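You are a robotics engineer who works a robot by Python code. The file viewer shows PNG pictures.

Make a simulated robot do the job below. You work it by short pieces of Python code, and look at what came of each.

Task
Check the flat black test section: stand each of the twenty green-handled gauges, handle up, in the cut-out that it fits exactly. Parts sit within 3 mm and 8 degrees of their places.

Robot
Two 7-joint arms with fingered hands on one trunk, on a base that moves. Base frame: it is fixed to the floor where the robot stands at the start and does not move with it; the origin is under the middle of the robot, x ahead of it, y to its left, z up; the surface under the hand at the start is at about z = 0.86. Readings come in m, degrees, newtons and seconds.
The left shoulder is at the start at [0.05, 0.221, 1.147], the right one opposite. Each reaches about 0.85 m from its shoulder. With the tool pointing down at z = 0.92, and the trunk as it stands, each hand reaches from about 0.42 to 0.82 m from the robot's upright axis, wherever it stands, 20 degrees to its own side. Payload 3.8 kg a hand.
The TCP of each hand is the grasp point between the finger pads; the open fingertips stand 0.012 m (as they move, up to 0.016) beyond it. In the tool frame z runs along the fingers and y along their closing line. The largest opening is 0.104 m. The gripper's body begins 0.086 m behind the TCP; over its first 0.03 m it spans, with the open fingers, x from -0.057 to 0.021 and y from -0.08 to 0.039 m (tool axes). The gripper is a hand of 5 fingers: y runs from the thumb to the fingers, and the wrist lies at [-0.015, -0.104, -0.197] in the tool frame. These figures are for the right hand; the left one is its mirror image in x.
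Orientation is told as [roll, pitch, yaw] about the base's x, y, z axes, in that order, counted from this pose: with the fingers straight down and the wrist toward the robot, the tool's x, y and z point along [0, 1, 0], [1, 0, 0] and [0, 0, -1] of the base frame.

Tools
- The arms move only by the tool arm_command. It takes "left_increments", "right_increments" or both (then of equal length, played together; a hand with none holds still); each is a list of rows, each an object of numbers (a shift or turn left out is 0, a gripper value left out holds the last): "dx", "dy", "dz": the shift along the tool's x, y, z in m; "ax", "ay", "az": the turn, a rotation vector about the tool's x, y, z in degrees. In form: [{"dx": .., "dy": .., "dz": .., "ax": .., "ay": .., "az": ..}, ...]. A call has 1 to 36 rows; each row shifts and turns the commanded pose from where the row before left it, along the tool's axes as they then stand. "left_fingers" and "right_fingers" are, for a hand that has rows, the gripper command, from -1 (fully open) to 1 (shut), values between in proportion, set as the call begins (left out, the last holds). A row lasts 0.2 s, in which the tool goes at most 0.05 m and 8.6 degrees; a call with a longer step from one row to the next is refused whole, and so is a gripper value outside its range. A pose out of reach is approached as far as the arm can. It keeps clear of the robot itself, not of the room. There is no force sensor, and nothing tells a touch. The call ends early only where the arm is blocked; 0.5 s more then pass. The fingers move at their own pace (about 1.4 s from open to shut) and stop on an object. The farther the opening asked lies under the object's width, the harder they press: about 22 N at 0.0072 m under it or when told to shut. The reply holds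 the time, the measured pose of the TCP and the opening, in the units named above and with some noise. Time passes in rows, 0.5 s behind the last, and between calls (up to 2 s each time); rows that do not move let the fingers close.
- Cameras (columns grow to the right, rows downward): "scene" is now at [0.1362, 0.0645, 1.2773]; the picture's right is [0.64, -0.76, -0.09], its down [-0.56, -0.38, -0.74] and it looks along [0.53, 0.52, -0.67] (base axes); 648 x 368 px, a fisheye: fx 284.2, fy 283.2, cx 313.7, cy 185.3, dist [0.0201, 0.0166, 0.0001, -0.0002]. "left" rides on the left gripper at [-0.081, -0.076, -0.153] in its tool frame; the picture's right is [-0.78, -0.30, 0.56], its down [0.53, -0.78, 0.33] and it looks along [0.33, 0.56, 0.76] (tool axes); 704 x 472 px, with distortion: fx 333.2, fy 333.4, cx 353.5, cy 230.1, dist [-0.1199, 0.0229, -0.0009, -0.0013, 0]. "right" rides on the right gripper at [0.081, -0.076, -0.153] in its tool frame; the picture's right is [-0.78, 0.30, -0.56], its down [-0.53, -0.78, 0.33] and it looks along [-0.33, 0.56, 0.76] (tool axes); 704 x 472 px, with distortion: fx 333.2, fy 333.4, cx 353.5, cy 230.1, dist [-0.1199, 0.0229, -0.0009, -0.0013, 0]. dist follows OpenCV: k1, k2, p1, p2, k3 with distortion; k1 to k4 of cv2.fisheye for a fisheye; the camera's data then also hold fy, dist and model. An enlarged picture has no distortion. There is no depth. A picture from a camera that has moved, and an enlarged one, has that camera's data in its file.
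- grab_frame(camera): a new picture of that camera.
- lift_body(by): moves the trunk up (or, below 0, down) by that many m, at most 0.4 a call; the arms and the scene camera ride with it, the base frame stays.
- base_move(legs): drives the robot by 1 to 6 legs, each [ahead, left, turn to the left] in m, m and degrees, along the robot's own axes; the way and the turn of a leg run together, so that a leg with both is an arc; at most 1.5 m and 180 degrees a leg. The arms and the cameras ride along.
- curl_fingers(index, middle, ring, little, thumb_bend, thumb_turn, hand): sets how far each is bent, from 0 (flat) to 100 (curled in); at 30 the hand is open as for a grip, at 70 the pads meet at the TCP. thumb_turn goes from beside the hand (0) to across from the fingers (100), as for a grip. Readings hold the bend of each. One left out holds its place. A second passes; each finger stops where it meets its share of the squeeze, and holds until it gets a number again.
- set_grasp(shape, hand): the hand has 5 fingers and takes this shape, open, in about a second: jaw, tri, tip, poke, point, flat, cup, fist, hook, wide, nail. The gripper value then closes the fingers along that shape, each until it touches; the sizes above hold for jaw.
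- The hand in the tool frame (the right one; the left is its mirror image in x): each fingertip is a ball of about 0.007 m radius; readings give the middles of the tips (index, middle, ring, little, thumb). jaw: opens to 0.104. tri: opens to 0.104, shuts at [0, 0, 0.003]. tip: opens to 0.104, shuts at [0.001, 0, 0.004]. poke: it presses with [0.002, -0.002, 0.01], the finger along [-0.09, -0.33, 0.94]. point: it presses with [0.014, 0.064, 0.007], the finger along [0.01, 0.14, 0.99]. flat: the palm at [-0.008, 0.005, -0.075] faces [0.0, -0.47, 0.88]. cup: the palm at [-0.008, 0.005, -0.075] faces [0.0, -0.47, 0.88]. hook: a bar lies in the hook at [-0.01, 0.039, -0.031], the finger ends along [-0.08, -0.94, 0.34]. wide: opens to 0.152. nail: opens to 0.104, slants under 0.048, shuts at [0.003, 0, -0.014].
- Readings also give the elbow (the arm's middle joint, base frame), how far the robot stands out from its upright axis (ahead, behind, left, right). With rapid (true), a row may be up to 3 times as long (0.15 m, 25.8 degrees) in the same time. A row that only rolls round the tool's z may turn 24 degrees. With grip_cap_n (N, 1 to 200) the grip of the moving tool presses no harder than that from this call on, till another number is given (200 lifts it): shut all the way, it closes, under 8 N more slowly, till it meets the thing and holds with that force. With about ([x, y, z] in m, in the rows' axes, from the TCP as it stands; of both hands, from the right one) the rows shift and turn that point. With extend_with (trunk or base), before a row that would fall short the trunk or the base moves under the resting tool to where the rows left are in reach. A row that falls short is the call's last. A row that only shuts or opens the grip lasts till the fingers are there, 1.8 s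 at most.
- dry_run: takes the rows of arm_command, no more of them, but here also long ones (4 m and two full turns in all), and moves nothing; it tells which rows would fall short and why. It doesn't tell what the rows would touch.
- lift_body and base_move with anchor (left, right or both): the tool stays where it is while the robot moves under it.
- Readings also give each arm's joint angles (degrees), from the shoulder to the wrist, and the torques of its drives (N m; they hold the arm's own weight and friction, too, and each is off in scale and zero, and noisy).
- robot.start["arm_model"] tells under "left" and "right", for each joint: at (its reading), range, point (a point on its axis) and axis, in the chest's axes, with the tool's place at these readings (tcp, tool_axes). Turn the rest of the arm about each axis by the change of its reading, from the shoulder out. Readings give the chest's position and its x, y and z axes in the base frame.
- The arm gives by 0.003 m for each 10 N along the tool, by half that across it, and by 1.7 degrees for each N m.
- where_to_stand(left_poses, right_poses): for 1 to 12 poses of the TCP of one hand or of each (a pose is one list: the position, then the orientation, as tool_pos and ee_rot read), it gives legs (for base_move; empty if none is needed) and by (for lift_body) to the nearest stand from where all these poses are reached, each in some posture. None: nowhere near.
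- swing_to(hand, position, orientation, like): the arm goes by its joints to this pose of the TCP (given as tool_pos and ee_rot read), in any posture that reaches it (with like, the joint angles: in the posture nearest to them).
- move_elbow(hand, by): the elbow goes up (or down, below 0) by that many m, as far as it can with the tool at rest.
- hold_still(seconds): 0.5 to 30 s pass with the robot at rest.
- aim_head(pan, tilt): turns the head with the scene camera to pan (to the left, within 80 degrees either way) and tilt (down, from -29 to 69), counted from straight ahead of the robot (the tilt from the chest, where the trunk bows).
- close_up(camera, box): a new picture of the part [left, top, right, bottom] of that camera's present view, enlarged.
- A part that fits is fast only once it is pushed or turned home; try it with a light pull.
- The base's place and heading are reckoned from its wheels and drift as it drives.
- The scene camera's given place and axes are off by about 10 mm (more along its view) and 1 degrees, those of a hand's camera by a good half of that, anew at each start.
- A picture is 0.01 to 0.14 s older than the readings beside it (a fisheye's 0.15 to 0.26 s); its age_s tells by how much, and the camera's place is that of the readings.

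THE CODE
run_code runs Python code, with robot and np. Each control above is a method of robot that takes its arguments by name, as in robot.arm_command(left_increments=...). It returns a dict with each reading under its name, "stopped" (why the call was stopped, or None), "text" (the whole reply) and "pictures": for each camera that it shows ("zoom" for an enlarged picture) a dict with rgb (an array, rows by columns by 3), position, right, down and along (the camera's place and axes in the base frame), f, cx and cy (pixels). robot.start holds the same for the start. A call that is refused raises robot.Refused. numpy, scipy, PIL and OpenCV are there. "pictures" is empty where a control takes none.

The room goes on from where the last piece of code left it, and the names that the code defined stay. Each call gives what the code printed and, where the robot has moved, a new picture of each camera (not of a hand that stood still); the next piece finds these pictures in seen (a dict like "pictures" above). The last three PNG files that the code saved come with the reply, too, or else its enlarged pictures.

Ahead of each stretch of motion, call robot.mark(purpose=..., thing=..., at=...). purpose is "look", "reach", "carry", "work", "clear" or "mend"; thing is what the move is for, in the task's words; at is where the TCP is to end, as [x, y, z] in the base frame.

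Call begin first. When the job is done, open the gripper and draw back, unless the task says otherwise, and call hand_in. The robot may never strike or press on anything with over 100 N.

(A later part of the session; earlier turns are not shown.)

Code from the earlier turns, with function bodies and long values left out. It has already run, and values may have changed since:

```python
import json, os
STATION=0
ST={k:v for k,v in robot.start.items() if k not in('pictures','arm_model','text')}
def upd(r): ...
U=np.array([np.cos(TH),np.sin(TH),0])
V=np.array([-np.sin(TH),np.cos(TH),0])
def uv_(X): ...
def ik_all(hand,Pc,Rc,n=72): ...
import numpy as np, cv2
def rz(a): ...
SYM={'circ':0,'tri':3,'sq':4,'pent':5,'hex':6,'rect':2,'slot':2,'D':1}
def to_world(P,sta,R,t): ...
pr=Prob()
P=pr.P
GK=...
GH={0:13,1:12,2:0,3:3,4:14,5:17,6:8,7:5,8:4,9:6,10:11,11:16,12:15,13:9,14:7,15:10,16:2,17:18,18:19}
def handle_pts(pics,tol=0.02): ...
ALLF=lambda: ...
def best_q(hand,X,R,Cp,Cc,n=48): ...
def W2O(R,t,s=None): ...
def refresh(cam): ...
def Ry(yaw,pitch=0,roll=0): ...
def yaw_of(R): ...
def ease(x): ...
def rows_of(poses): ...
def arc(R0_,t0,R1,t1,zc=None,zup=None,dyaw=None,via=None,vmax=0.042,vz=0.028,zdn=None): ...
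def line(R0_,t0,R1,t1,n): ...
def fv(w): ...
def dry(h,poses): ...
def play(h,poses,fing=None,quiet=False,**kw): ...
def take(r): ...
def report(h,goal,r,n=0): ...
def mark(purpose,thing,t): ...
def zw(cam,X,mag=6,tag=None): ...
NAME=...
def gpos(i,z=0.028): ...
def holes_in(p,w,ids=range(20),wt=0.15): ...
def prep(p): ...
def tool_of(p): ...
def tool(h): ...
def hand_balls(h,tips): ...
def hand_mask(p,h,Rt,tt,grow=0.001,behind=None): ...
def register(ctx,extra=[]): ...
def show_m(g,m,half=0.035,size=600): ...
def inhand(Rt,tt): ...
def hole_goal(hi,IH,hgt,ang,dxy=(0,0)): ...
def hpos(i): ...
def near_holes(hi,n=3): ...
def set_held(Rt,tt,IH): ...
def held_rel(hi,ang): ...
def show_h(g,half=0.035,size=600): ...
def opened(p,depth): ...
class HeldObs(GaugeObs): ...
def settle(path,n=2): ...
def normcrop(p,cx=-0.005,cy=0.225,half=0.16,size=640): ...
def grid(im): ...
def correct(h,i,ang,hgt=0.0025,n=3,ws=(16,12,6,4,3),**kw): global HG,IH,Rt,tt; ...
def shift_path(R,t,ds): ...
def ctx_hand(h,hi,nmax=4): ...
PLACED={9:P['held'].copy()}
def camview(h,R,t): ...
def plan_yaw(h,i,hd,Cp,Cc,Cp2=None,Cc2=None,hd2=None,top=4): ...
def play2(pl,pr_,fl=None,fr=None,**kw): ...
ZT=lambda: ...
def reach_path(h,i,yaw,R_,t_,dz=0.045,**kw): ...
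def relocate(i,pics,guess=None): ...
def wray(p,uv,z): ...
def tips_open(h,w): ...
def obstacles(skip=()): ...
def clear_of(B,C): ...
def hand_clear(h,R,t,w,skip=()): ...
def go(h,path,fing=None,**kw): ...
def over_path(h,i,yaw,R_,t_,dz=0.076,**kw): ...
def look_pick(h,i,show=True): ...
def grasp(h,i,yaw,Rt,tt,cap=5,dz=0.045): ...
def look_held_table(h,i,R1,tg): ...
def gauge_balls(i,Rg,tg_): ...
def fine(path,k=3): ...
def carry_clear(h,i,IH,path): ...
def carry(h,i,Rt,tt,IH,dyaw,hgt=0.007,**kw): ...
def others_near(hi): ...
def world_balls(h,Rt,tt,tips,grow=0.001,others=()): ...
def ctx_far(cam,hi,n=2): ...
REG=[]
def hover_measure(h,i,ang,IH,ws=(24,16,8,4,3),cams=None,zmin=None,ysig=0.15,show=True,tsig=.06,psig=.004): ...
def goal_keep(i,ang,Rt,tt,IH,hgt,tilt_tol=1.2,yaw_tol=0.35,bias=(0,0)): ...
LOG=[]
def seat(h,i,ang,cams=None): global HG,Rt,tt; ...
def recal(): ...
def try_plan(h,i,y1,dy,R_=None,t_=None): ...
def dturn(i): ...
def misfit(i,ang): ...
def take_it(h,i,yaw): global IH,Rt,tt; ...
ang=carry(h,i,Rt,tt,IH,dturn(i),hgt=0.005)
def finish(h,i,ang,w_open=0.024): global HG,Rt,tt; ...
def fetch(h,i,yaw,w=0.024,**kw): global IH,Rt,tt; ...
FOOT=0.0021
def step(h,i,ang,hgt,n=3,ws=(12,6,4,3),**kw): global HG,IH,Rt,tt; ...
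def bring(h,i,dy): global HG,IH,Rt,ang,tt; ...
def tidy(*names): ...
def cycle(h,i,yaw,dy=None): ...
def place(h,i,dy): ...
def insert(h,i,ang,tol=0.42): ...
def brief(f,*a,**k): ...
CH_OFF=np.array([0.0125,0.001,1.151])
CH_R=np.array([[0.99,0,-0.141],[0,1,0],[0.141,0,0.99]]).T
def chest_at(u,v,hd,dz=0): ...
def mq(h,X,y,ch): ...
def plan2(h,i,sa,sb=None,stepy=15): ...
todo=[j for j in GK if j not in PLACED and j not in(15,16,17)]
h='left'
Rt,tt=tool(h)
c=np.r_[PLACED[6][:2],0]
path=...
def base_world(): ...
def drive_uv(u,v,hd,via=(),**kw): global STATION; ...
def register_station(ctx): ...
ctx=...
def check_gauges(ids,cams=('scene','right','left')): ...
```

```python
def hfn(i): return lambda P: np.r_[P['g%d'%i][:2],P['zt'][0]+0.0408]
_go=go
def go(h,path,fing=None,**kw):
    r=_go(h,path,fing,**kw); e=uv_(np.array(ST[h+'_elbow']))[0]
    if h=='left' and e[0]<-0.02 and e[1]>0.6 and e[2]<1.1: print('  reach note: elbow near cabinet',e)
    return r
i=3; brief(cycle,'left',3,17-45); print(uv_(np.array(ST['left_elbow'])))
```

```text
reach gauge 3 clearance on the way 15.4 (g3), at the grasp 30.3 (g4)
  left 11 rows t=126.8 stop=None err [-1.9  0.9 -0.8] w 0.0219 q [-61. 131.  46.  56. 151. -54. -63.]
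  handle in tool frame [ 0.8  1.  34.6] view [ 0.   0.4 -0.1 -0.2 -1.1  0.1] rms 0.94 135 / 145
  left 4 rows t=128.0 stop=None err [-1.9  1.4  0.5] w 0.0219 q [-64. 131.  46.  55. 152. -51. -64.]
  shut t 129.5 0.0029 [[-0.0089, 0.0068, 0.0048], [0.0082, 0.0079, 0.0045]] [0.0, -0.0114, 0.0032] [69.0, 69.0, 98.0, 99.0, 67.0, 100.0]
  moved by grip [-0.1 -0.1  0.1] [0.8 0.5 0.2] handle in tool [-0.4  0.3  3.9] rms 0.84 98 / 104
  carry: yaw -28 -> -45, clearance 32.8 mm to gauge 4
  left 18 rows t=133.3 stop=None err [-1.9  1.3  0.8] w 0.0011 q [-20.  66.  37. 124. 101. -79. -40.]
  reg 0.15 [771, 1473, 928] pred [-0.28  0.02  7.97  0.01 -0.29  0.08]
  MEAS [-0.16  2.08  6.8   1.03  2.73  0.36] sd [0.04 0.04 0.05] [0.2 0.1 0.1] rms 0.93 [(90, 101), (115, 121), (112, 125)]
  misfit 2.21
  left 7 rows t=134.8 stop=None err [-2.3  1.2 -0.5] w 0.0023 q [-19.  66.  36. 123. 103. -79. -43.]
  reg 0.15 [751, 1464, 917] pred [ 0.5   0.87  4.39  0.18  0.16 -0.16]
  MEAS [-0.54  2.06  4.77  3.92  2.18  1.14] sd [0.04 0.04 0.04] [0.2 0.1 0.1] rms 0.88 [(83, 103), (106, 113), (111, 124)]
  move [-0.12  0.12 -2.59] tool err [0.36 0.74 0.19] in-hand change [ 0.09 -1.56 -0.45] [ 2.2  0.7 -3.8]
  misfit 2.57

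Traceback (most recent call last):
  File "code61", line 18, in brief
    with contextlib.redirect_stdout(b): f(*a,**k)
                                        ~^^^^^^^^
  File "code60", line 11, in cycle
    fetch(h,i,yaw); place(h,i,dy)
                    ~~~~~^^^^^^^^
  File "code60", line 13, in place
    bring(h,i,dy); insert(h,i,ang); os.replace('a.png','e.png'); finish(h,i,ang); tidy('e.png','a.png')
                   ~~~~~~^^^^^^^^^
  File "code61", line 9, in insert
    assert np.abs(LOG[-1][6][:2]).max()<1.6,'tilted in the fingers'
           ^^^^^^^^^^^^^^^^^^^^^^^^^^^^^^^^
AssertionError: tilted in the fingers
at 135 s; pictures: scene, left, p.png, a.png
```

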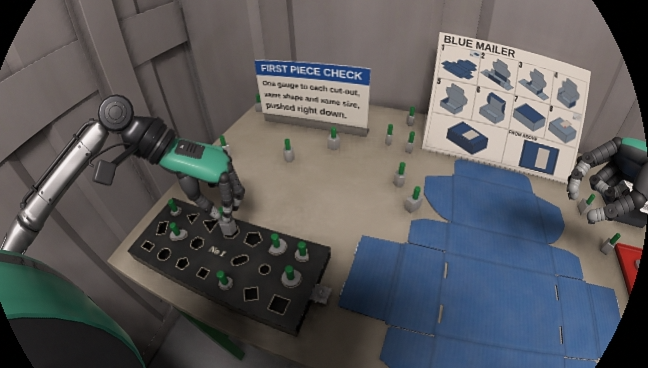

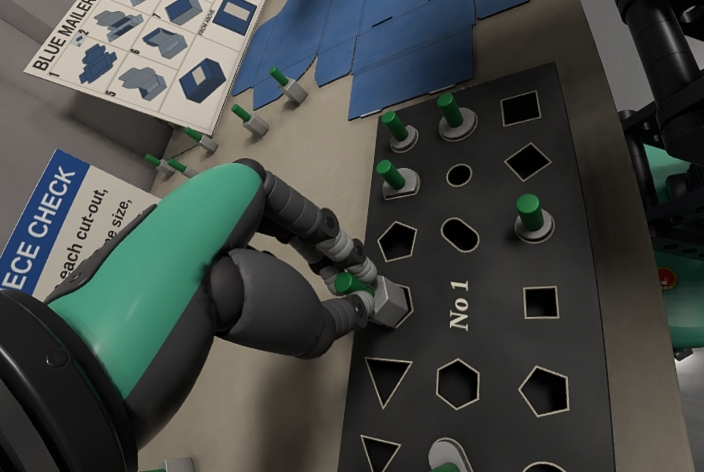

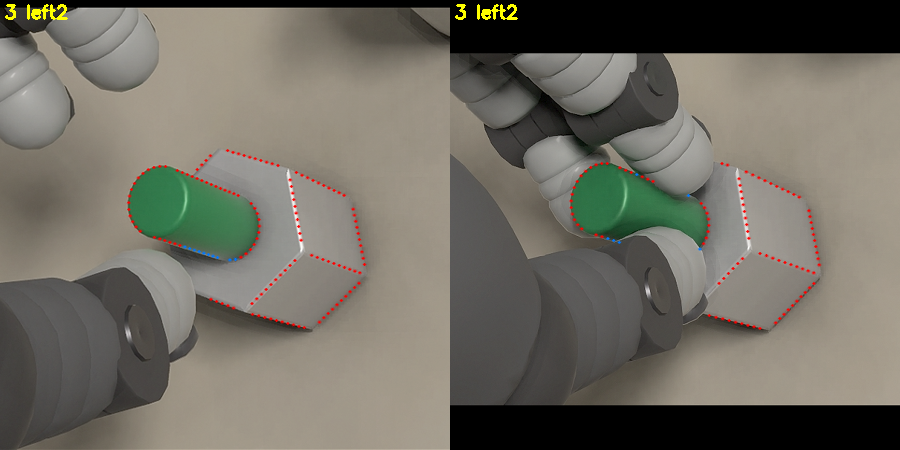

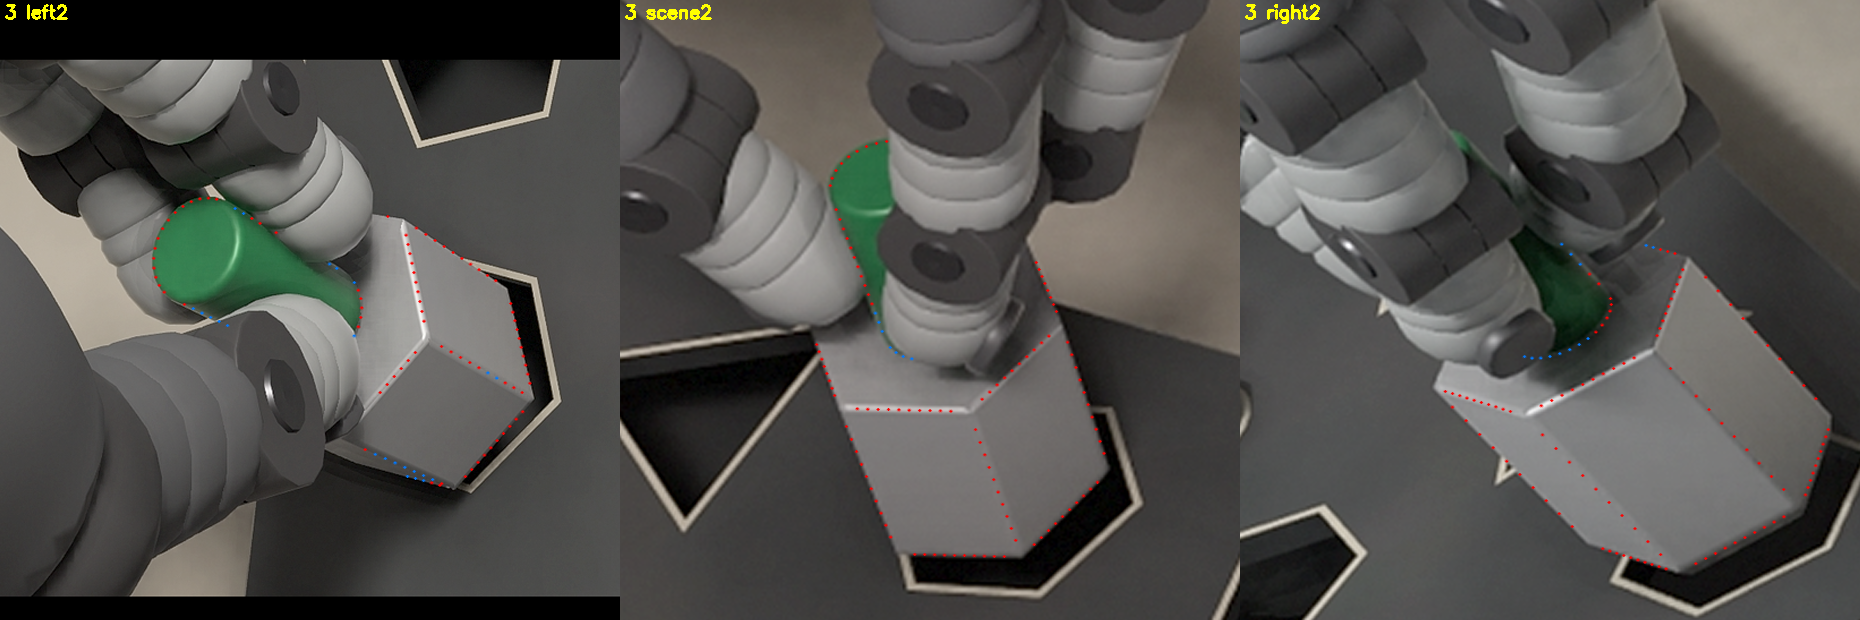

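```python
def insert(h,i,ang,tol=0.42):
    m=held_rel(GH[i],ang)
    for k in range(4):
        if misfit(i,ang)<tol and m[2]<5.2: break
        big=abs(m[3])>3 or np.hypot(m[4],m[5])>2.5
        hg=min(m[2]/1000,0.0042 if big else 0.0035) if k==0 else max(0.003,min(0.0038 if big else 0.0034,m[2]/1000-0.0004))
        m=step(h,i,ang,max(hg,0.003),n=4 if big else 3 if k==0 else 2,tilt_tol=1.2 if k==0 else 2.0); print('  misfit %.2f'%misfit(i,ang))
        assert np.abs(LOG[-1][6][:2]).max()<(1.6 if m[2]<3 else 4),'tilted in the fingers'
        if m[2]<FOOT*1000-0.4 and misfit(i,ang)<0.7: break
    assert misfit(i,ang)<0.7
    mark('work',NAME[i],tt-[0,0,0.027]); m=step(h,i,ang,-0.002,ws=(24,12,6,4,3),tilt_tol=2.5)
    assert m[2]<-0.6 and np.hypot(m[4],m[5])<3,'not entered'
def rest(h,i): insert(h,i,ang); os.replace('a.png','e.png'); finish(h,i,ang); tidy('e.png','a.png')
brief(rest,'left',3); print([ (l[5].round(1),l[6].round(1)) for l in LOG[-3:]],uv_(np.array(ST['left_elbow'])))
```

```text
MEAS [ 0.15 -0.07  4.63 -0.23 -0.67 -0.01]   0.91
  MEAS [-0.03 -0.08 -2.03 -0.45 -0.58  0.03]   0.84
  release opening 0.024 clearance (np.float64(0.04960831612640542), 6)
  SEAT 3 [ -0.55  -0.11 -23.76   1.13   0.03   0.07] [(73, 91), (86, 86)] t 140.5
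  q [-18.9, 64.4, 31.4, 119.9, 104.0, -77.7, -50.6]
[(array([ 0.1, -1.6, -0.5]), array([ 2.2,  0.7, -3.8])), (array([ 0.1,  0.2, -0. ]), array([-0.7, -0.4,  0.1])), (array([-0. , -0. , -0.1]), array([ 0.1, -0. ,  0.2]))] [[-0.0141  0.763   1.0376]]
at 141 s; pictures: scene, left, sum.png
```

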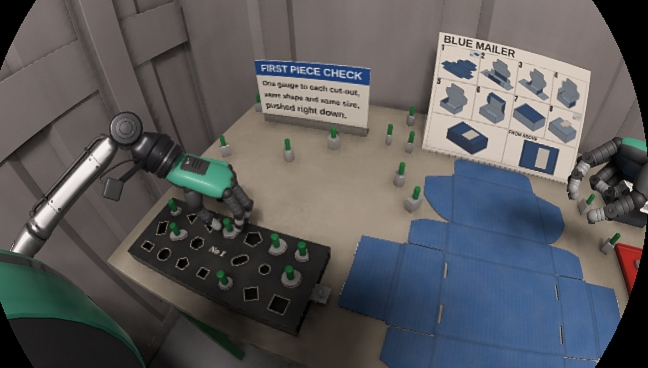

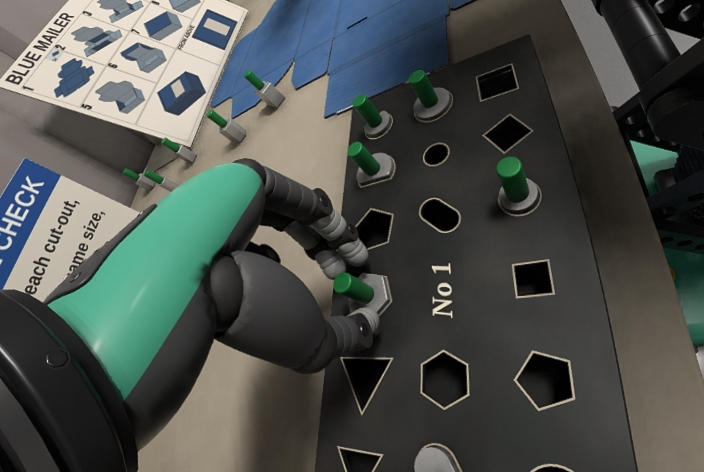

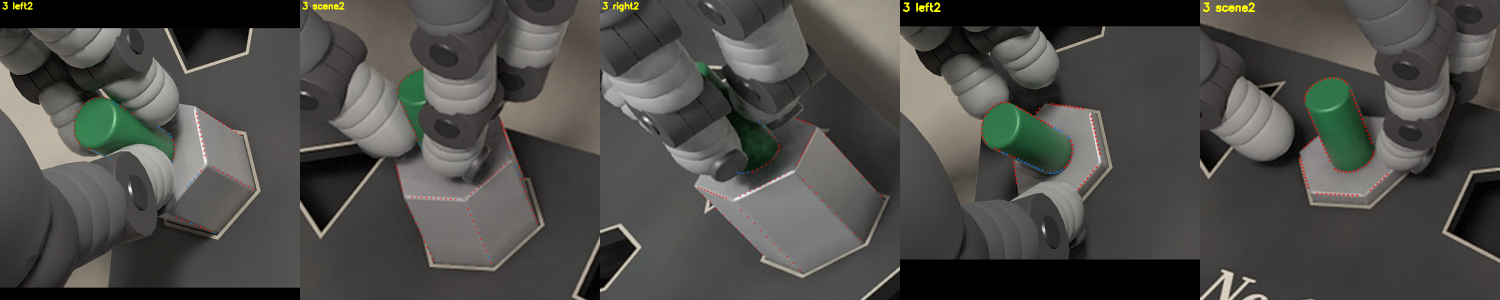

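```python
def cab_dist(E):
    e=uv_(E)[0]; d1=np.linalg.norm([max(e[0]+0.107,0),max(0.69-e[1],0),max(e[2]-0.97,0)]); d2=np.linalg.norm([e[0]+0.05,max(0.75-e[1],0),e[2]-0.89])-0.012
    return min(d1,d2)
def elbow_guess(X,yaw,ch,q3=35):
    Cp,Cc=ch; q,E=ik_all('left',Cc.T@(np.array(X)-Cp),Cc.T@Ry(yaw),180)
    g=(q[:,5]<0)&(q[:,4]>0)&(q[:,0]<60)
    if not g.any(): return None
    k=np.where(g)[0][np.abs(q[g,2]-q3).argmin()]; Eb=E[k]@Cc.T+Cp; return uv_(Eb)[0].round(2),round(cab_dist(Eb),3),q[k].round()
ch=chest_at(-0.04,0.27,17)
print('check',elbow_guess(hpos(3)+[0,0,.021],17-62,ch))
for hi,ys in((14,(-60,-80,-100,-115)),(13,(-45,-65,-85,-100)),(7,(-35,-110,-125)),(9,(-80,-100)),(15,(-80,-100)),(16,(-90,-110)),(11,(-100,-120)),(4,(-80,))):
    for y in ys: print(hi,y,elbow_guess(hpos(hi)+[0,0,.021],17+y,ch))
```

```text
check (array([-0.02,  0.76,  1.04]), np.float64(0.111), array([-22.,  65.,  35., 124.,  98., -76., -43.]))
14 -60 (array([-0.05,  0.67,  0.92]), np.float64(0.057), array([ -13.,   32.,   54.,  125.,   88., -114.,  -57.]))
14 -80 (array([-0.05,  0.71,  0.96]), np.float64(0.056), array([ -16.,   43.,   49.,  119.,   97., -114.,  -71.]))
14 -100 (array([-0.04,  0.74,  1.  ]), np.float64(0.072), array([ -19.,   54.,   44.,  115.,  104., -115.,  -85.]))
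14 -115 (array([-0.03,  0.76,  1.03]), np.float64(0.099), array([ -22.,   62.,   40.,  113.,  108., -115.,  -97.]))
13 -45 (array([-0.05,  0.66,  0.91]), np.float64(0.07), array([  -9.,   29.,   60.,  122.,   80., -114.,  -53.]))
13 -65 (array([-0.05,  0.7 ,  0.94]), np.float64(0.055), array([ -14.,   39.,   56.,  115.,   91., -114.,  -66.]))
13 -85 (array([-0.05,  0.73,  0.98]), np.float64(0.059), array([ -19.,   50.,   51.,  110.,  100., -115.,  -81.]))
13 -100 (array([-0.04,  0.75,  1.02]), np.float64(0.083), array([ -25.,   59.,   49.,  107.,  107., -114.,  -94.]))
7 -35 (array([-0.02,  0.66,  0.91]), np.float64(0.084), array([  -4.,   30.,   54.,  121.,   72., -109.,  -44.]))
7 -110 (array([0.  , 0.78, 1.08]), np.float64(0.154), array([ -20.,   74.,   34.,   97.,  113., -108., -104.]))
7 -125 (array([0.02, 0.78, 1.12]), np.float64(0.195), array([ -25.,   83.,   32.,   96.,  116., -108., -118.]))
9 -80 (array([-0.  ,  0.7 ,  0.94]), np.float64(0.074), array([  -2.,   41.,   35.,  120.,   91., -114.,  -63.]))
9 -100 (array([-0.01,  0.77,  1.06]), np.float64(0.132), array([-21.,  70.,  34., 114., 112., -97., -82.]))
15 -80 (array([-0.05,  0.69,  0.94]), np.float64(0.062), array([ -13.,   38.,   45.,  127.,   95., -114.,  -64.]))
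15 -100 (array([-0.03,  0.73,  0.98]), np.float64(0.073), array([ -15.,   50.,   39.,  122.,  103., -114.,  -78.]))
16 -90 (array([-0.03,  0.69,  0.93]), np.float64(0.065), array([  -9.,   39.,   36.,  131.,   95., -114.,  -63.]))
16 -110 (array([-0.02,  0.76,  1.04]), np.float64(0.107), array([ -23.,   64.,   35.,  127.,  111., -101.,  -81.]))
11 -100 (array([0.05, 0.78, 1.16]), np.float64(0.245), array([-24.,  94.,  24., 129., 122., -65., -70.]))
11 -120 (array([0.1 , 0.77, 1.2 ]), np.float64(0.303), array([-37., 106.,  34., 123., 132., -70., -90.]))
4 -80 (array([0.03, 0.78, 1.13]), np.float64(0.205), array([-31.,  85.,  34., 123., 115., -65., -58.]))
at 141 s; pictures: none, as the robot has not moved
```

```python
Rt,tt=tool('left'); mark('clear',NAME[3],tt+[0,0,0.1])
r=upd(robot.lift_body(by=0.10)); print(r['stopped'],r['t'],r['chest position'],r['chest axes'],r['trunk travel left (down, up)'],uv_(np.array(r['left_elbow'])))
for c in('scene','left','right'): refresh(c)
R2,t2=tool('left'); print((t2-tt)*1000,uv_(tool('right')[1]))
Cc=np.array(ST['chest axes']).T; Cp=np.array(ST['chest position']); chN=to_world(P,STATION,Cc,Cp)[::-1]
print('shoulder',uv_(chN[0]+chN[1]@[0.0397,0.221,0]),'chest in base',rz(np.radians(-17))@(chN[0]-(-0.0384*U+0.2693*V)))
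CH_OFF0,CH_R0=CH_OFF.copy(),CH_R.copy()
CH_OFF=rz(np.radians(-16.9))@(chN[0]-(-0.0384*U+0.2693*V)); CH_R=rz(np.radians(-16.9))@chN[1]
print({j:plan2('left',j,(-0.04,0.27,17)) for j in(0,4,8,10,11,13,14)})
for hi,ys in((14,(-60,-80)),(13,(-45,-65)),(7,(-35,-110))):
    for y in ys: print(hi,y,elbow_guess(hpos(hi)+[0,0,.021],17+y,chN))
```

```text
None 142.3 [-0.1314, 0.2429, 1.2554] [[0.9557, 0.2905, -0.0469], [-0.2908, 0.9568, 0.0001], [0.0449, 0.0136, 0.9989]] [-0.325, 0.132] [[-0.0064  0.7376  1.0938]]
[-2.0478  1.0859 99.2291] [[0.3822 0.0988 1.1794]]
shoulder [[-0.0165  0.4932  1.2536]] chest in base [-0.0177  0.0029  1.2554]
{0: (0, -44, 44, 24), 4: (-45, -15, 32, 23), 8: (0, -67, 28, 23), 10: None, 11: None, 13: (-45, -21, 26, 25), 14: (-90, 68, 23, 23)}
14 -60 (array([-0.12,  0.69,  1.06]), np.float64(0.092), array([-32.,  38.,  41., 116.,  85., -88., -68.]))
14 -80 (array([-0.08,  0.7 ,  1.06]), np.float64(0.089), array([ -23.,   41.,   35.,  110.,   87., -100.,  -83.]))
13 -45 (array([-0.13,  0.69,  1.07]), np.float64(0.099), array([-35.,  38.,  46., 113.,  85., -82., -62.]))
13 -65 (array([-0.11,  0.71,  1.08]), np.float64(0.108), array([-31.,  44.,  42., 106.,  90., -91., -78.]))
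7 -35 (array([-0.11,  0.7 ,  1.07]), np.float64(0.098), array([-30.,  41.,  41., 111.,  79., -75., -49.]))
7 -110 (array([0.04, 0.78, 1.26]), np.float64(0.321), array([ -56.,   96.,   31.,   86.,  131.,  -80., -123.]))
at 142 s; pictures: scene, right, left
```

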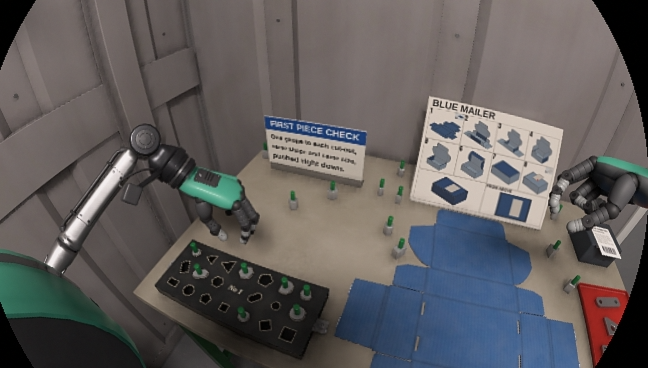

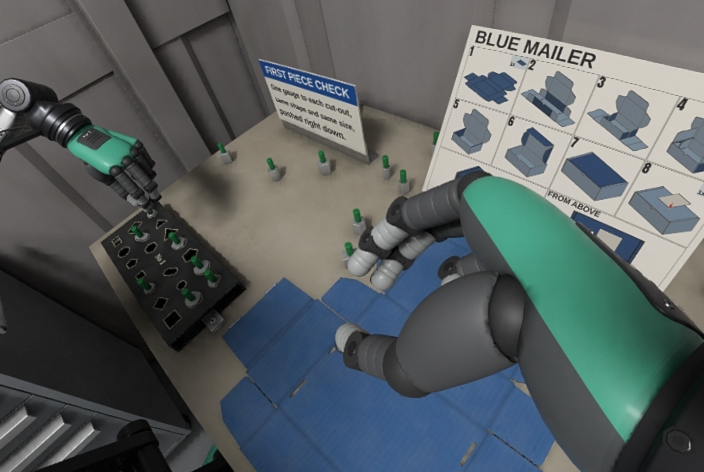

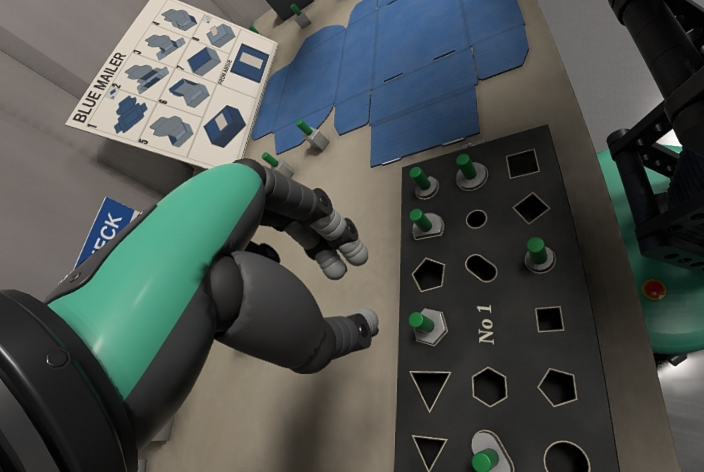

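```python
for hi,ys in((14,(-100,-110)),(13,(-84,-100)),(7,(-22,-122)),(9,(-66,-90))):
    for y in ys: print(hi,y,elbow_guess(hpos(hi)+[0,0,.021],17+y,chN))
i=4; brief(cycle,'left',4,17-62,-42); print(uv_(np.array(ST['left_elbow'])))
```

```text
14 -100 (array([-0.05,  0.78,  1.2 ]), np.float64(0.236), array([ -50.,   75.,   36.,  105.,  114.,  -81., -102.]))
14 -110 (array([-0.03,  0.78,  1.22]), np.float64(0.259), array([ -52.,   81.,   35.,  103.,  116.,  -82., -110.]))
13 -84 (array([-0.08,  0.73,  1.1 ]), np.float64(0.131), array([-27.,  52.,  35., 100.,  95., -97., -92.]))
13 -100 (array([-0.05,  0.78,  1.2 ]), np.float64(0.234), array([ -48.,   75.,   36.,   97.,  114.,  -86., -109.]))
7 -22 (array([-0.13,  0.69,  1.06]), np.float64(0.094), array([-33.,  38.,  42., 116.,  72., -70., -35.]))
7 -122 (array([0.06, 0.78, 1.26]), np.float64(0.336), array([ -61.,  101.,   35.,   84.,  130.,  -84., -131.]))
9 -66 (array([-0.02,  0.59,  0.98]), np.float64(0.135), array([  -2.,   16.,   35.,  114.,   59., -113.,  -74.]))
9 -90 (array([-0.01,  0.79,  1.23]), np.float64(0.278), array([-50.,  86.,  30., 106., 121., -65., -92.]))
reach gauge 4 clearance on the way 15.4 (g4), at the grasp 69.6 (g8)
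  moved by grip [-1.   0.1  0.1] [0.  0.3 0.6] handle in tool [-0.5 -0.3  3.9] rms 0.44 93 / 97
  carry: yaw -45 -> -87, clearance 17.9 mm to gauge 6
  MEAS [ 2.17 -0.6   5.33  0.44  1.34 -0.36]   0.56
  MEAS [ 0.59  0.55  3.56  0.38  0.22 -0.05]   0.66
  MEAS [ 0.92 -0.    2.64  0.36  0.41 -1.46]   0.73
  MEAS [-0.42  0.25  2.91  0.37  0.4  -1.43]   0.68
  MEAS [ 0.37 -0.35  3.31  0.36  0.45 -1.52]   0.68
  MEAS [ 0.    0.52 -1.87  0.38  0.42 -1.24]   0.82
  release opening 0.024 clearance (np.float64(0.023462392976324575), 6)
  SEAT 4 [ -0.18   0.14 -24.23   0.     0.35   0.09] [(76, 90), (0, 0)] t 160.9
  q [-28.2, 65.9, 23.3, 101.6, 105.9, -94.5, -102.2]
[[-0.0493  0.7656  1.1454]]
at 161 s; pictures: scene, left, sum.png
```

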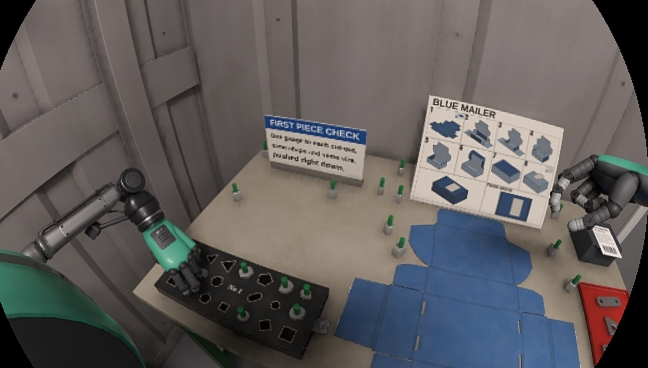

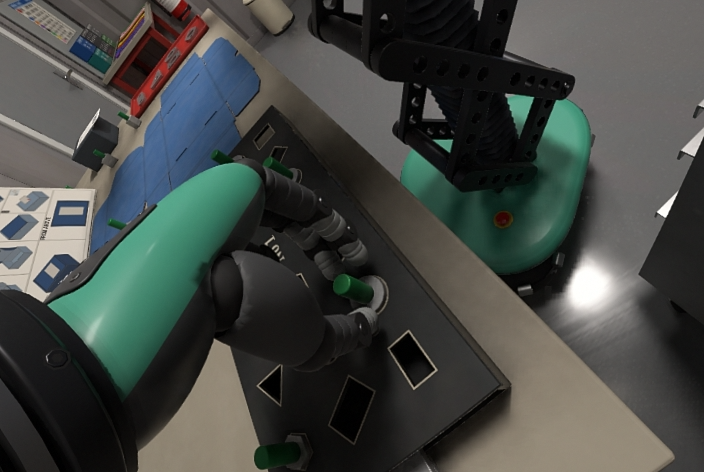

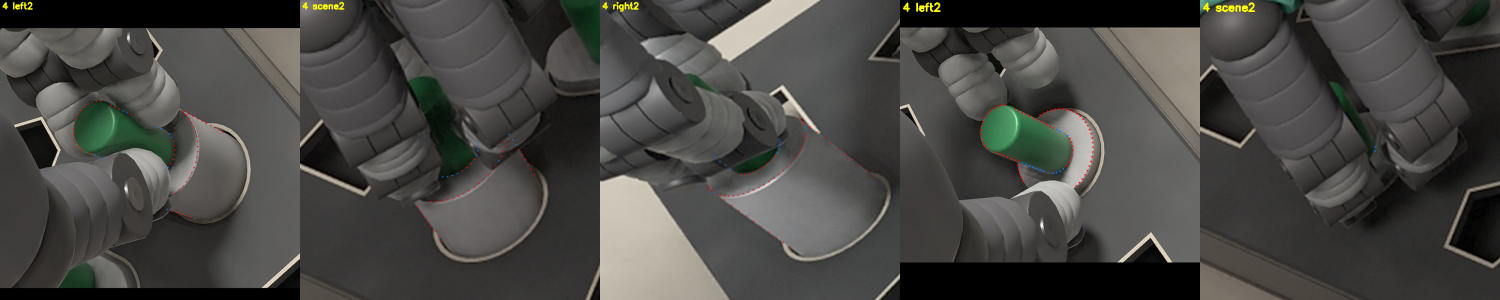

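```python
for l in LOG: print(l[1],round(l[2]*1000,1),'move',l[3].round(2),'err',l[4].round(2))
E=np.array([l[4] for l in LOG if not(l[1]==5 and l[2]<0 and l[4][2]>2)]); I=[l[1] for l in LOG if not(l[1]==5 and l[2]<0 and l[4][2]>2)]
pairs=[(E[k],E[k+1]) for k in range(len(E)-1) if I[k]==I[k+1]]; a=np.array([p[0][:2] for p in pairs]).ravel(); b=np.array([p[1][:2] for p in pairs]).ravel()
print('rms',E.std(0),'lag1',(a@b)/(a@a))
```

```text
1 1.5 move [ 0.73 -0.46 -5.1 ] err [ 0.29  0.08 -0.5 ]
1 -4.0 move [-0.16 -0.14 -5.25] err [ 0.48 -0.56  0.36]
7 2.5 move [-1.56  2.19 -0.74] err [ 0.63 -0.39  0.2 ]
7 1.5 move [-0.84 -0.07 -1.48] err [-0.31 -0.13 -0.4 ]
7 -4.0 move [ 0.28  0.03 -5.31] err [-0.45 -0.36  0.25]
5 1.5 move [-0.15  0.45 -3.78] err [ 0.63 -0.34  0.59]
5 1.4 move [-1.55  0.48 -0.49] err [ 0.29 -0.13  0.11]
5 1.1 move [-0.1   0.85 -0.48] err [0.19 0.09 0.33]
5 -4.0 move [ 0.19  0.16 -5.57] err [-0.21 -0.72  2.31]
5 3.5 move [ 1.01  0.37 -0.53] err [ 0.23 -0.02  0.17]
5 -2.0 move [-0.11 -0.13 -5.96] err [-0.55  0.48  0.14]
2 4.4 move [ 1.22  0.35 -2.44] err [0.82 0.49 0.42]
2 3.4 move [-0.98 -0.41 -1.2 ] err [ 0.09 -0.3   0.35]
2 -2.0 move [-0.15  0.34 -5.79] err [ 0.46 -0.3  -0.26]
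6 4.4 move [-2.28 -0.01 -1.77] err [-0.27  0.05 -0.06]
6 3.4 move [ 0.29 -0.06 -0.93] err [-0.09  0.19  0.15]
6 -2.0 move [ 0.11 -0.22 -5.56] err [-0.26  0.1  -0.18]
3 4.2 move [-0.12  0.12 -2.59] err [0.36 0.74 0.19]
3 4.2 move [-0.28 -0.3  -0.58] err [ 0.05 -0.05  0.4 ]
3 -2.0 move [-0.15  0.04 -6.63] err [-0.05 -0.06 -0.12]
4 3.5 move [-1.88  1.67 -1.82] err [0.52 0.39 0.08]
4 3.2 move [-0.59 -0.55 -0.4 ] err [-0.14 -0.02 -0.3 ]
4 3.0 move [-0.92  0.    0.36] err [-0.43  0.24 -0.06]
4 3.0 move [ 0.42 -0.25  0.09] err [ 0.34 -0.44  0.23]
4 -2.0 move [-0.31  0.37 -5.31] err [0.13 0.58 0.21]
rms [0.3714 0.3381 0.2721] lag1 -0.01116791791230781
at 161 s; pictures: none, as the robot has not moved
```

```python
def insert(h,i,ang,tol=0.85):
    m=held_rel(GH[i],ang)
    for k in range(4):
        if misfit(i,ang)<(tol if m[2]<4.6 else 0.5) and m[2]<5.4 and abs(m[3] if GK[i]!='circ' else 0)<1.6 and np.hypot(m[4],m[5])<2.5: break
        big=abs(m[3])>3 or np.hypot(m[4],m[5])>2.5
        hg=min(m[2]/1000,0.0039 if big else 0.0034) if k==0 else max(0.003,min(0.0038 if big else 0.0034,m[2]/1000-0.0004))
        m=step(h,i,ang,max(hg,0.003),n=4 if big else 3 if k==0 else 2,tilt_tol=1.2 if k==0 else 2.0); print('  misfit %.2f'%misfit(i,ang))
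        assert np.abs(LOG[-1][6][:2]).max()<(1.6 if m[2]<3 else 4),'tilted in the fingers'
        if m[2]<FOOT*1000-0.4 and misfit(i,ang)<0.7: break
    assert misfit(i,ang)<0.9
    mark('work',NAME[i],tt-[0,0,0.027]); m=step(h,i,ang,-0.002,ws=(24,12,6,4,3),tilt_tol=2.5)
    assert m[2]<-0.6 and np.hypot(m[4],m[5])<3,'not entered'
def cycle(h,i,yaw,dy=None):
    dy=dturn(i) if dy is None else dy
    c=hand_clear(h,Ry(yaw+dy),hpos(GH[i])+[0,0,0.021],0.02,(i,)); print('  release clearance planned',c); assert c[0]>0.004
    t=try_plan(h,i,yaw,dy); assert t.startswith('every'),t
    fetch(h,i,yaw); place(h,i,dy)
i=0; brief(cycle,'left',0,17-48); print(uv_(np.array(ST['left_elbow'])))
```

```text
release clearance planned (np.float64(0.008699786620523784), 4)

Traceback (most recent call last):
  File "code74", line 19, in <module>
    i=0; brief(cycle,'left',0,17-48); print(uv_(np.array(ST['left_elbow'])))
         ~~~~~^^^^^^^^^^^^^^^^^^^^^^
  File "code61", line 18, in brief
    with contextlib.redirect_stdout(b): f(*a,**k)
                                        ~^^^^^^^^
  File "code74", line 17, in cycle
    t=try_plan(h,i,yaw,dy); assert t.startswith('every'),t
                                   ~~~~~~~~~~~~^^^^^^^^^
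AssertionError: left hand would fall short: row 3 (row 3: the arm is stretched; short by 0.037 m and 0.0 degrees; another posture of the arm reaches the last pose; with extend_with the robot looks for a place from which the rows are in reach)
left fingertips at the last pose, as now bent (base frame): [[0.011, 0.738, 0.906], [0.027, 0.743, 0.907], [0.036, 0.771, 0.968], [0.046, 0.777, 0.975], [0.008, 0.778, 0.908]]
at 161 s; pictures: scene
```

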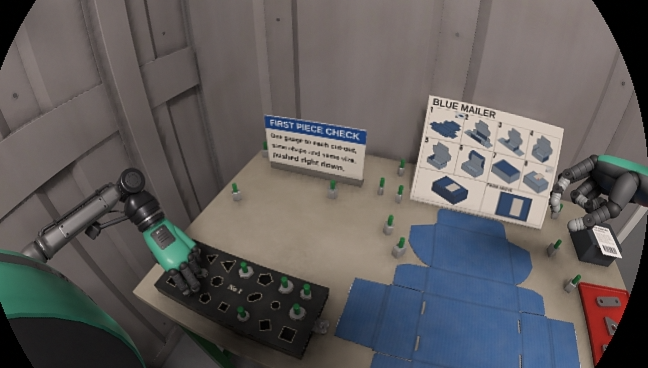

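```python
def scan(h,i,ys,dy=None,hd=17):
    dy=dturn(i) if dy is None else dy
    for y in ys:
        t=try_plan(h,i,hd+y,dy).split('\n')[0]; c=hand_clear(h,Ry(hd+y+dy),hpos(GH[i])+[0,0,0.021],0.02,(i,))[0]
        eg=elbow_guess(hpos(GH[i])+[0,0,.021],hd+y+dy,chN) if h=='left' else None
        print(i,'pick',y,'place',round(y+dy),'OK' if t.startswith('every') else t[28:110],'clear %.1f'%(c*1000),eg and eg[:2])
scan('left',0,(-35,-28,-20,-10)); scan('left',14,(0,-10,-20),dturn(14)-180); scan('left',14,(-90,-80)); scan('left',13,(-60,-45),None); scan('left',13,(-30,-15),dturn(13)-60); scan('left',8,(-20,-10,0),dturn(8)-72)
```

```text
0 pick -35 place -79 OK clear 7.4 (array([-0.09,  0.73,  1.09]), np.float64(0.123))
0 pick -28 place -72 OK clear 6.7 (array([-0.1 ,  0.72,  1.09]), np.float64(0.116))
0 pick -20 place -64 OK clear 6.7 (array([-0.11,  0.71,  1.08]), np.float64(0.108))
0 pick -10 place -54 OK clear 8.0 (array([-0.12,  0.7 ,  1.07]), np.float64(0.101))
14 pick 0 place -112 OK clear 6.8 (array([0.04, 0.78, 1.26]), np.float64(0.321))
14 pick -10 place -122 OK clear 7.9 (array([0.06, 0.78, 1.26]), np.float64(0.336))
14 pick -20 place -132 OK clear 9.7 (array([0.07, 0.77, 1.27]), np.float64(0.35))
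14 pick -90 place -22 OK clear 6.7 (array([-0.13,  0.69,  1.06]), np.float64(0.094))
14 pick -80 place -12 OK clear 6.9 (array([-0.14,  0.68,  1.06]), np.float64(0.091))
13 pick -60 place -81 OK clear 3.3 (array([-0.03,  0.78,  1.22]), np.float64(0.259))
13 pick -45 place -66 OK clear 7.4 (array([-0.02,  0.59,  0.98]), np.float64(0.134))
13 pick -30 place -111 OK clear 6.7 (array([0.04, 0.78, 1.26]), np.float64(0.323))
13 pick -15 place -96 OK clear 3.0 (array([-0.  ,  0.67,  1.02]), np.float64(0.116))
8 pick -20 place -87 OK clear 2.7 (array([0.08, 0.77, 1.28]), np.float64(0.359))
8 pick -10 place -77 OK clear 3.9 (array([0.06, 0.78, 1.26]), np.float64(0.339))
8 pick 0 place -67 OK clear 6.5 (array([0.04, 0.78, 1.26]), np.float64(0.327))
at 161 s; pictures: scene
```

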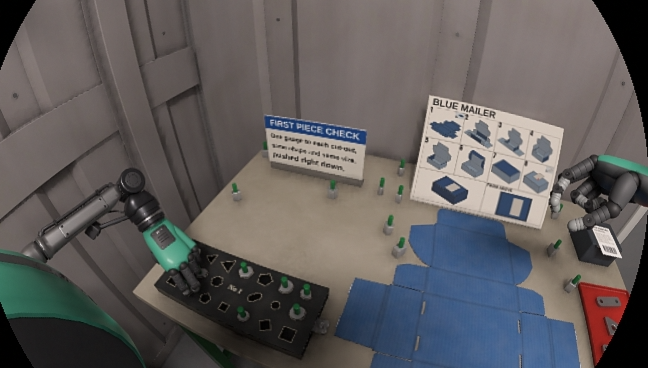

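```python
i=0; brief(cycle,'left',0,17-33); print(uv_(np.array(ST['left_elbow'])))
```

```text
release clearance planned (np.float64(0.007156369830463213), 4)
reach gauge 0 clearance on the way 6.2 (g4), at the grasp 175.2 (g18)
  moved by grip [ 0.8  0.4 -0. ] [ 0.3 -0.5  0.6] handle in tool [1. 1. 4.] rms 0.69 88 / 92
  carry: yaw -16 -> -60, clearance 20.6 mm to gauge 2
  MEAS [ 0.35 -0.69  7.18  1.28  0.31  0.18]   0.54
  MEAS [ 0.26 -0.15  3.95 -0.15  0.31  0.15]   0.60
  MEAS [ 0.29  0.11 -1.7   0.02  0.09  0.43]   0.63
  release opening 0.024 clearance (np.float64(0.007209157624361714), 4)
  SEAT 0 [  0.05   0.13 -24.12   1.58   0.32   0.2 ] [(70, 88), (31, 34)] t 177.8
  q [-34.9, 53.8, 39.2, 101.7, 99.4, -90.8, -89.3]
[[-0.0898  0.7396  1.1108]]
at 178 s; pictures: scene, left, sum.png
```

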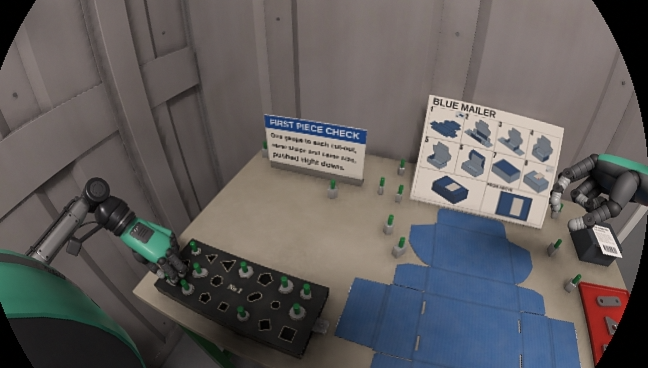

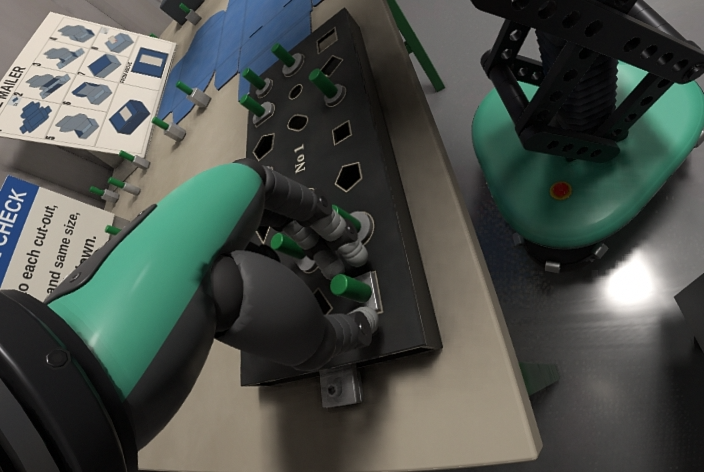

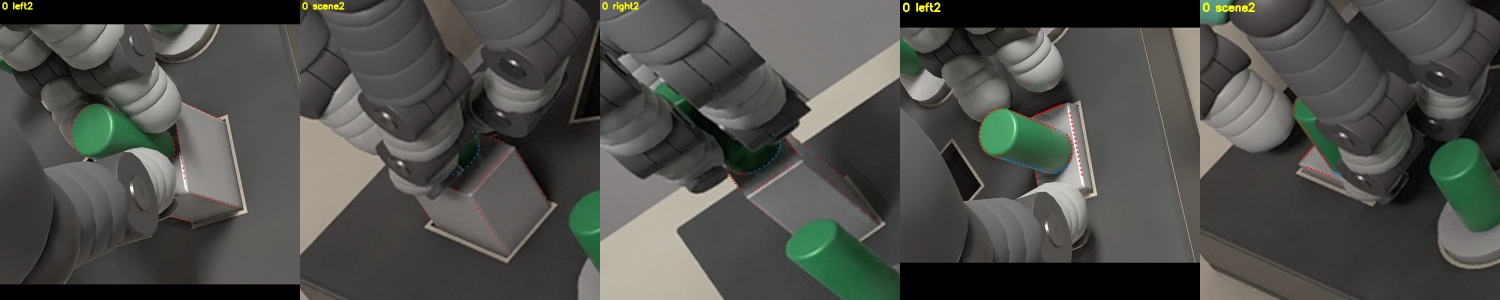

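```python
i=13; brief(cycle,'left',13,17-42); print(uv_(np.array(ST['left_elbow'])))
```

```text
release clearance planned (np.float64(0.00848461778685152), 6)
reach gauge 13 clearance on the way 5.9 (g0), at the grasp 45.6 (g14)
  moved by grip [-0.3 -0.   0. ] [-0.9  0.8  3.4] handle in tool [0.3 2.2 4. ] rms 0.59 98 / 105
  carry: yaw -25 -> -45, clearance 16.9 mm to gauge 6
  MEAS [ 0.89 -1.41  6.94  3.33 -0.64  0.52]   0.72
  MEAS [-0.29  0.38  4.09  0.16 -0.48  0.35]   0.77
  MEAS [ 0.38 -0.12 -2.27 -0.   -0.69  0.86]   0.80
  release opening 0.024 clearance (np.float64(0.005069388518706867), 6)
  reach note: elbow near cabinet [-0.0886  0.7291  1.0991]
  SEAT 13 [ -0.13   0.03 -23.85   2.2    0.16   0.13] [(79, 93), (66, 66)] t 196.1
  q [-32.0, 51.6, 30.4, 114.3, 93.6, -74.2, -67.7]
[[-0.0886  0.7291  1.0991]]
at 196 s; pictures: scene, left, sum.png
```

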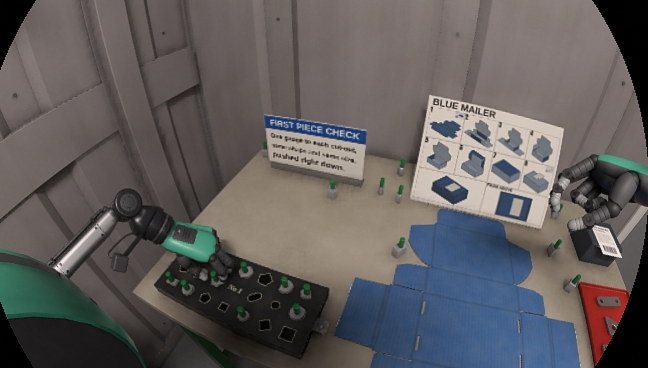

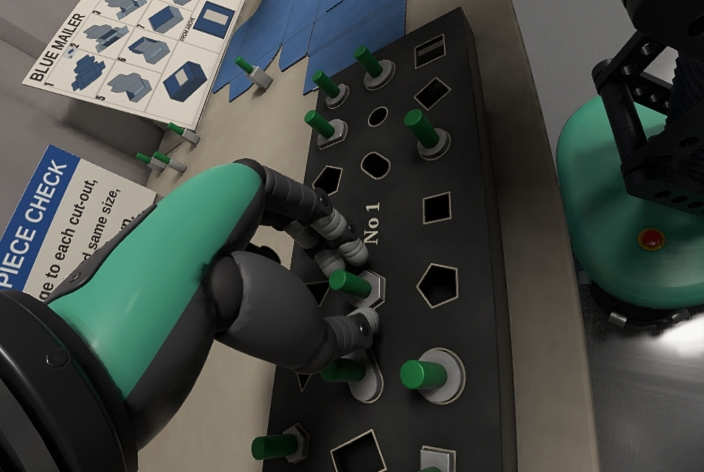

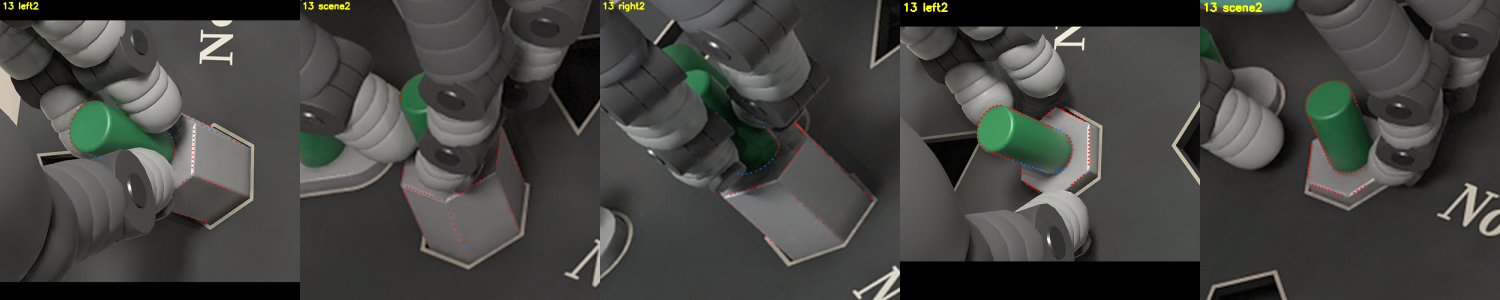

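```python
i=14; brief(cycle,'left',14,17-14,dturn(14)-180); print(uv_(np.array(ST['left_elbow'])))
```

```text
release clearance planned (np.float64(0.008727487940017462), 6)
reach gauge 14 clearance on the way 4.6 (g13), at the grasp 142.0 (g11)
  moved by grip [0.2 0.  0.1] [ 0.4 -0.7  0. ] handle in tool [0.5 0.2 3.9] rms 0.82 95 / 102
  carry: yaw 3 -> -109, clearance 15.2 mm to gauge 0
  MEAS [ 3.8   1.75  8.48 -2.2   3.1  -1.27]   0.54
  MEAS [-0.47  1.07  4.34  0.09  1.23 -0.2 ]   0.50
  MEAS [-0.47 -0.21  3.68  0.08  1.19 -0.17]   0.48
  MEAS [ 0.21 -0.3  -2.36  0.1   0.96  0.08]   0.68
  release opening 0.024 clearance (np.float64(0.009562518234040349), 6)
  SEAT 14 [ -0.22   0.72 -25.11   0.33   0.42   0.08] [(68, 88), (9, 15)] t 215.8
  q [15.9, 71.0, -19.6, 79.3, 105.6, -106.2, -125.3]
[[0.0372 0.7679 1.1558]]
at 216 s; pictures: scene, left, sum.png
```

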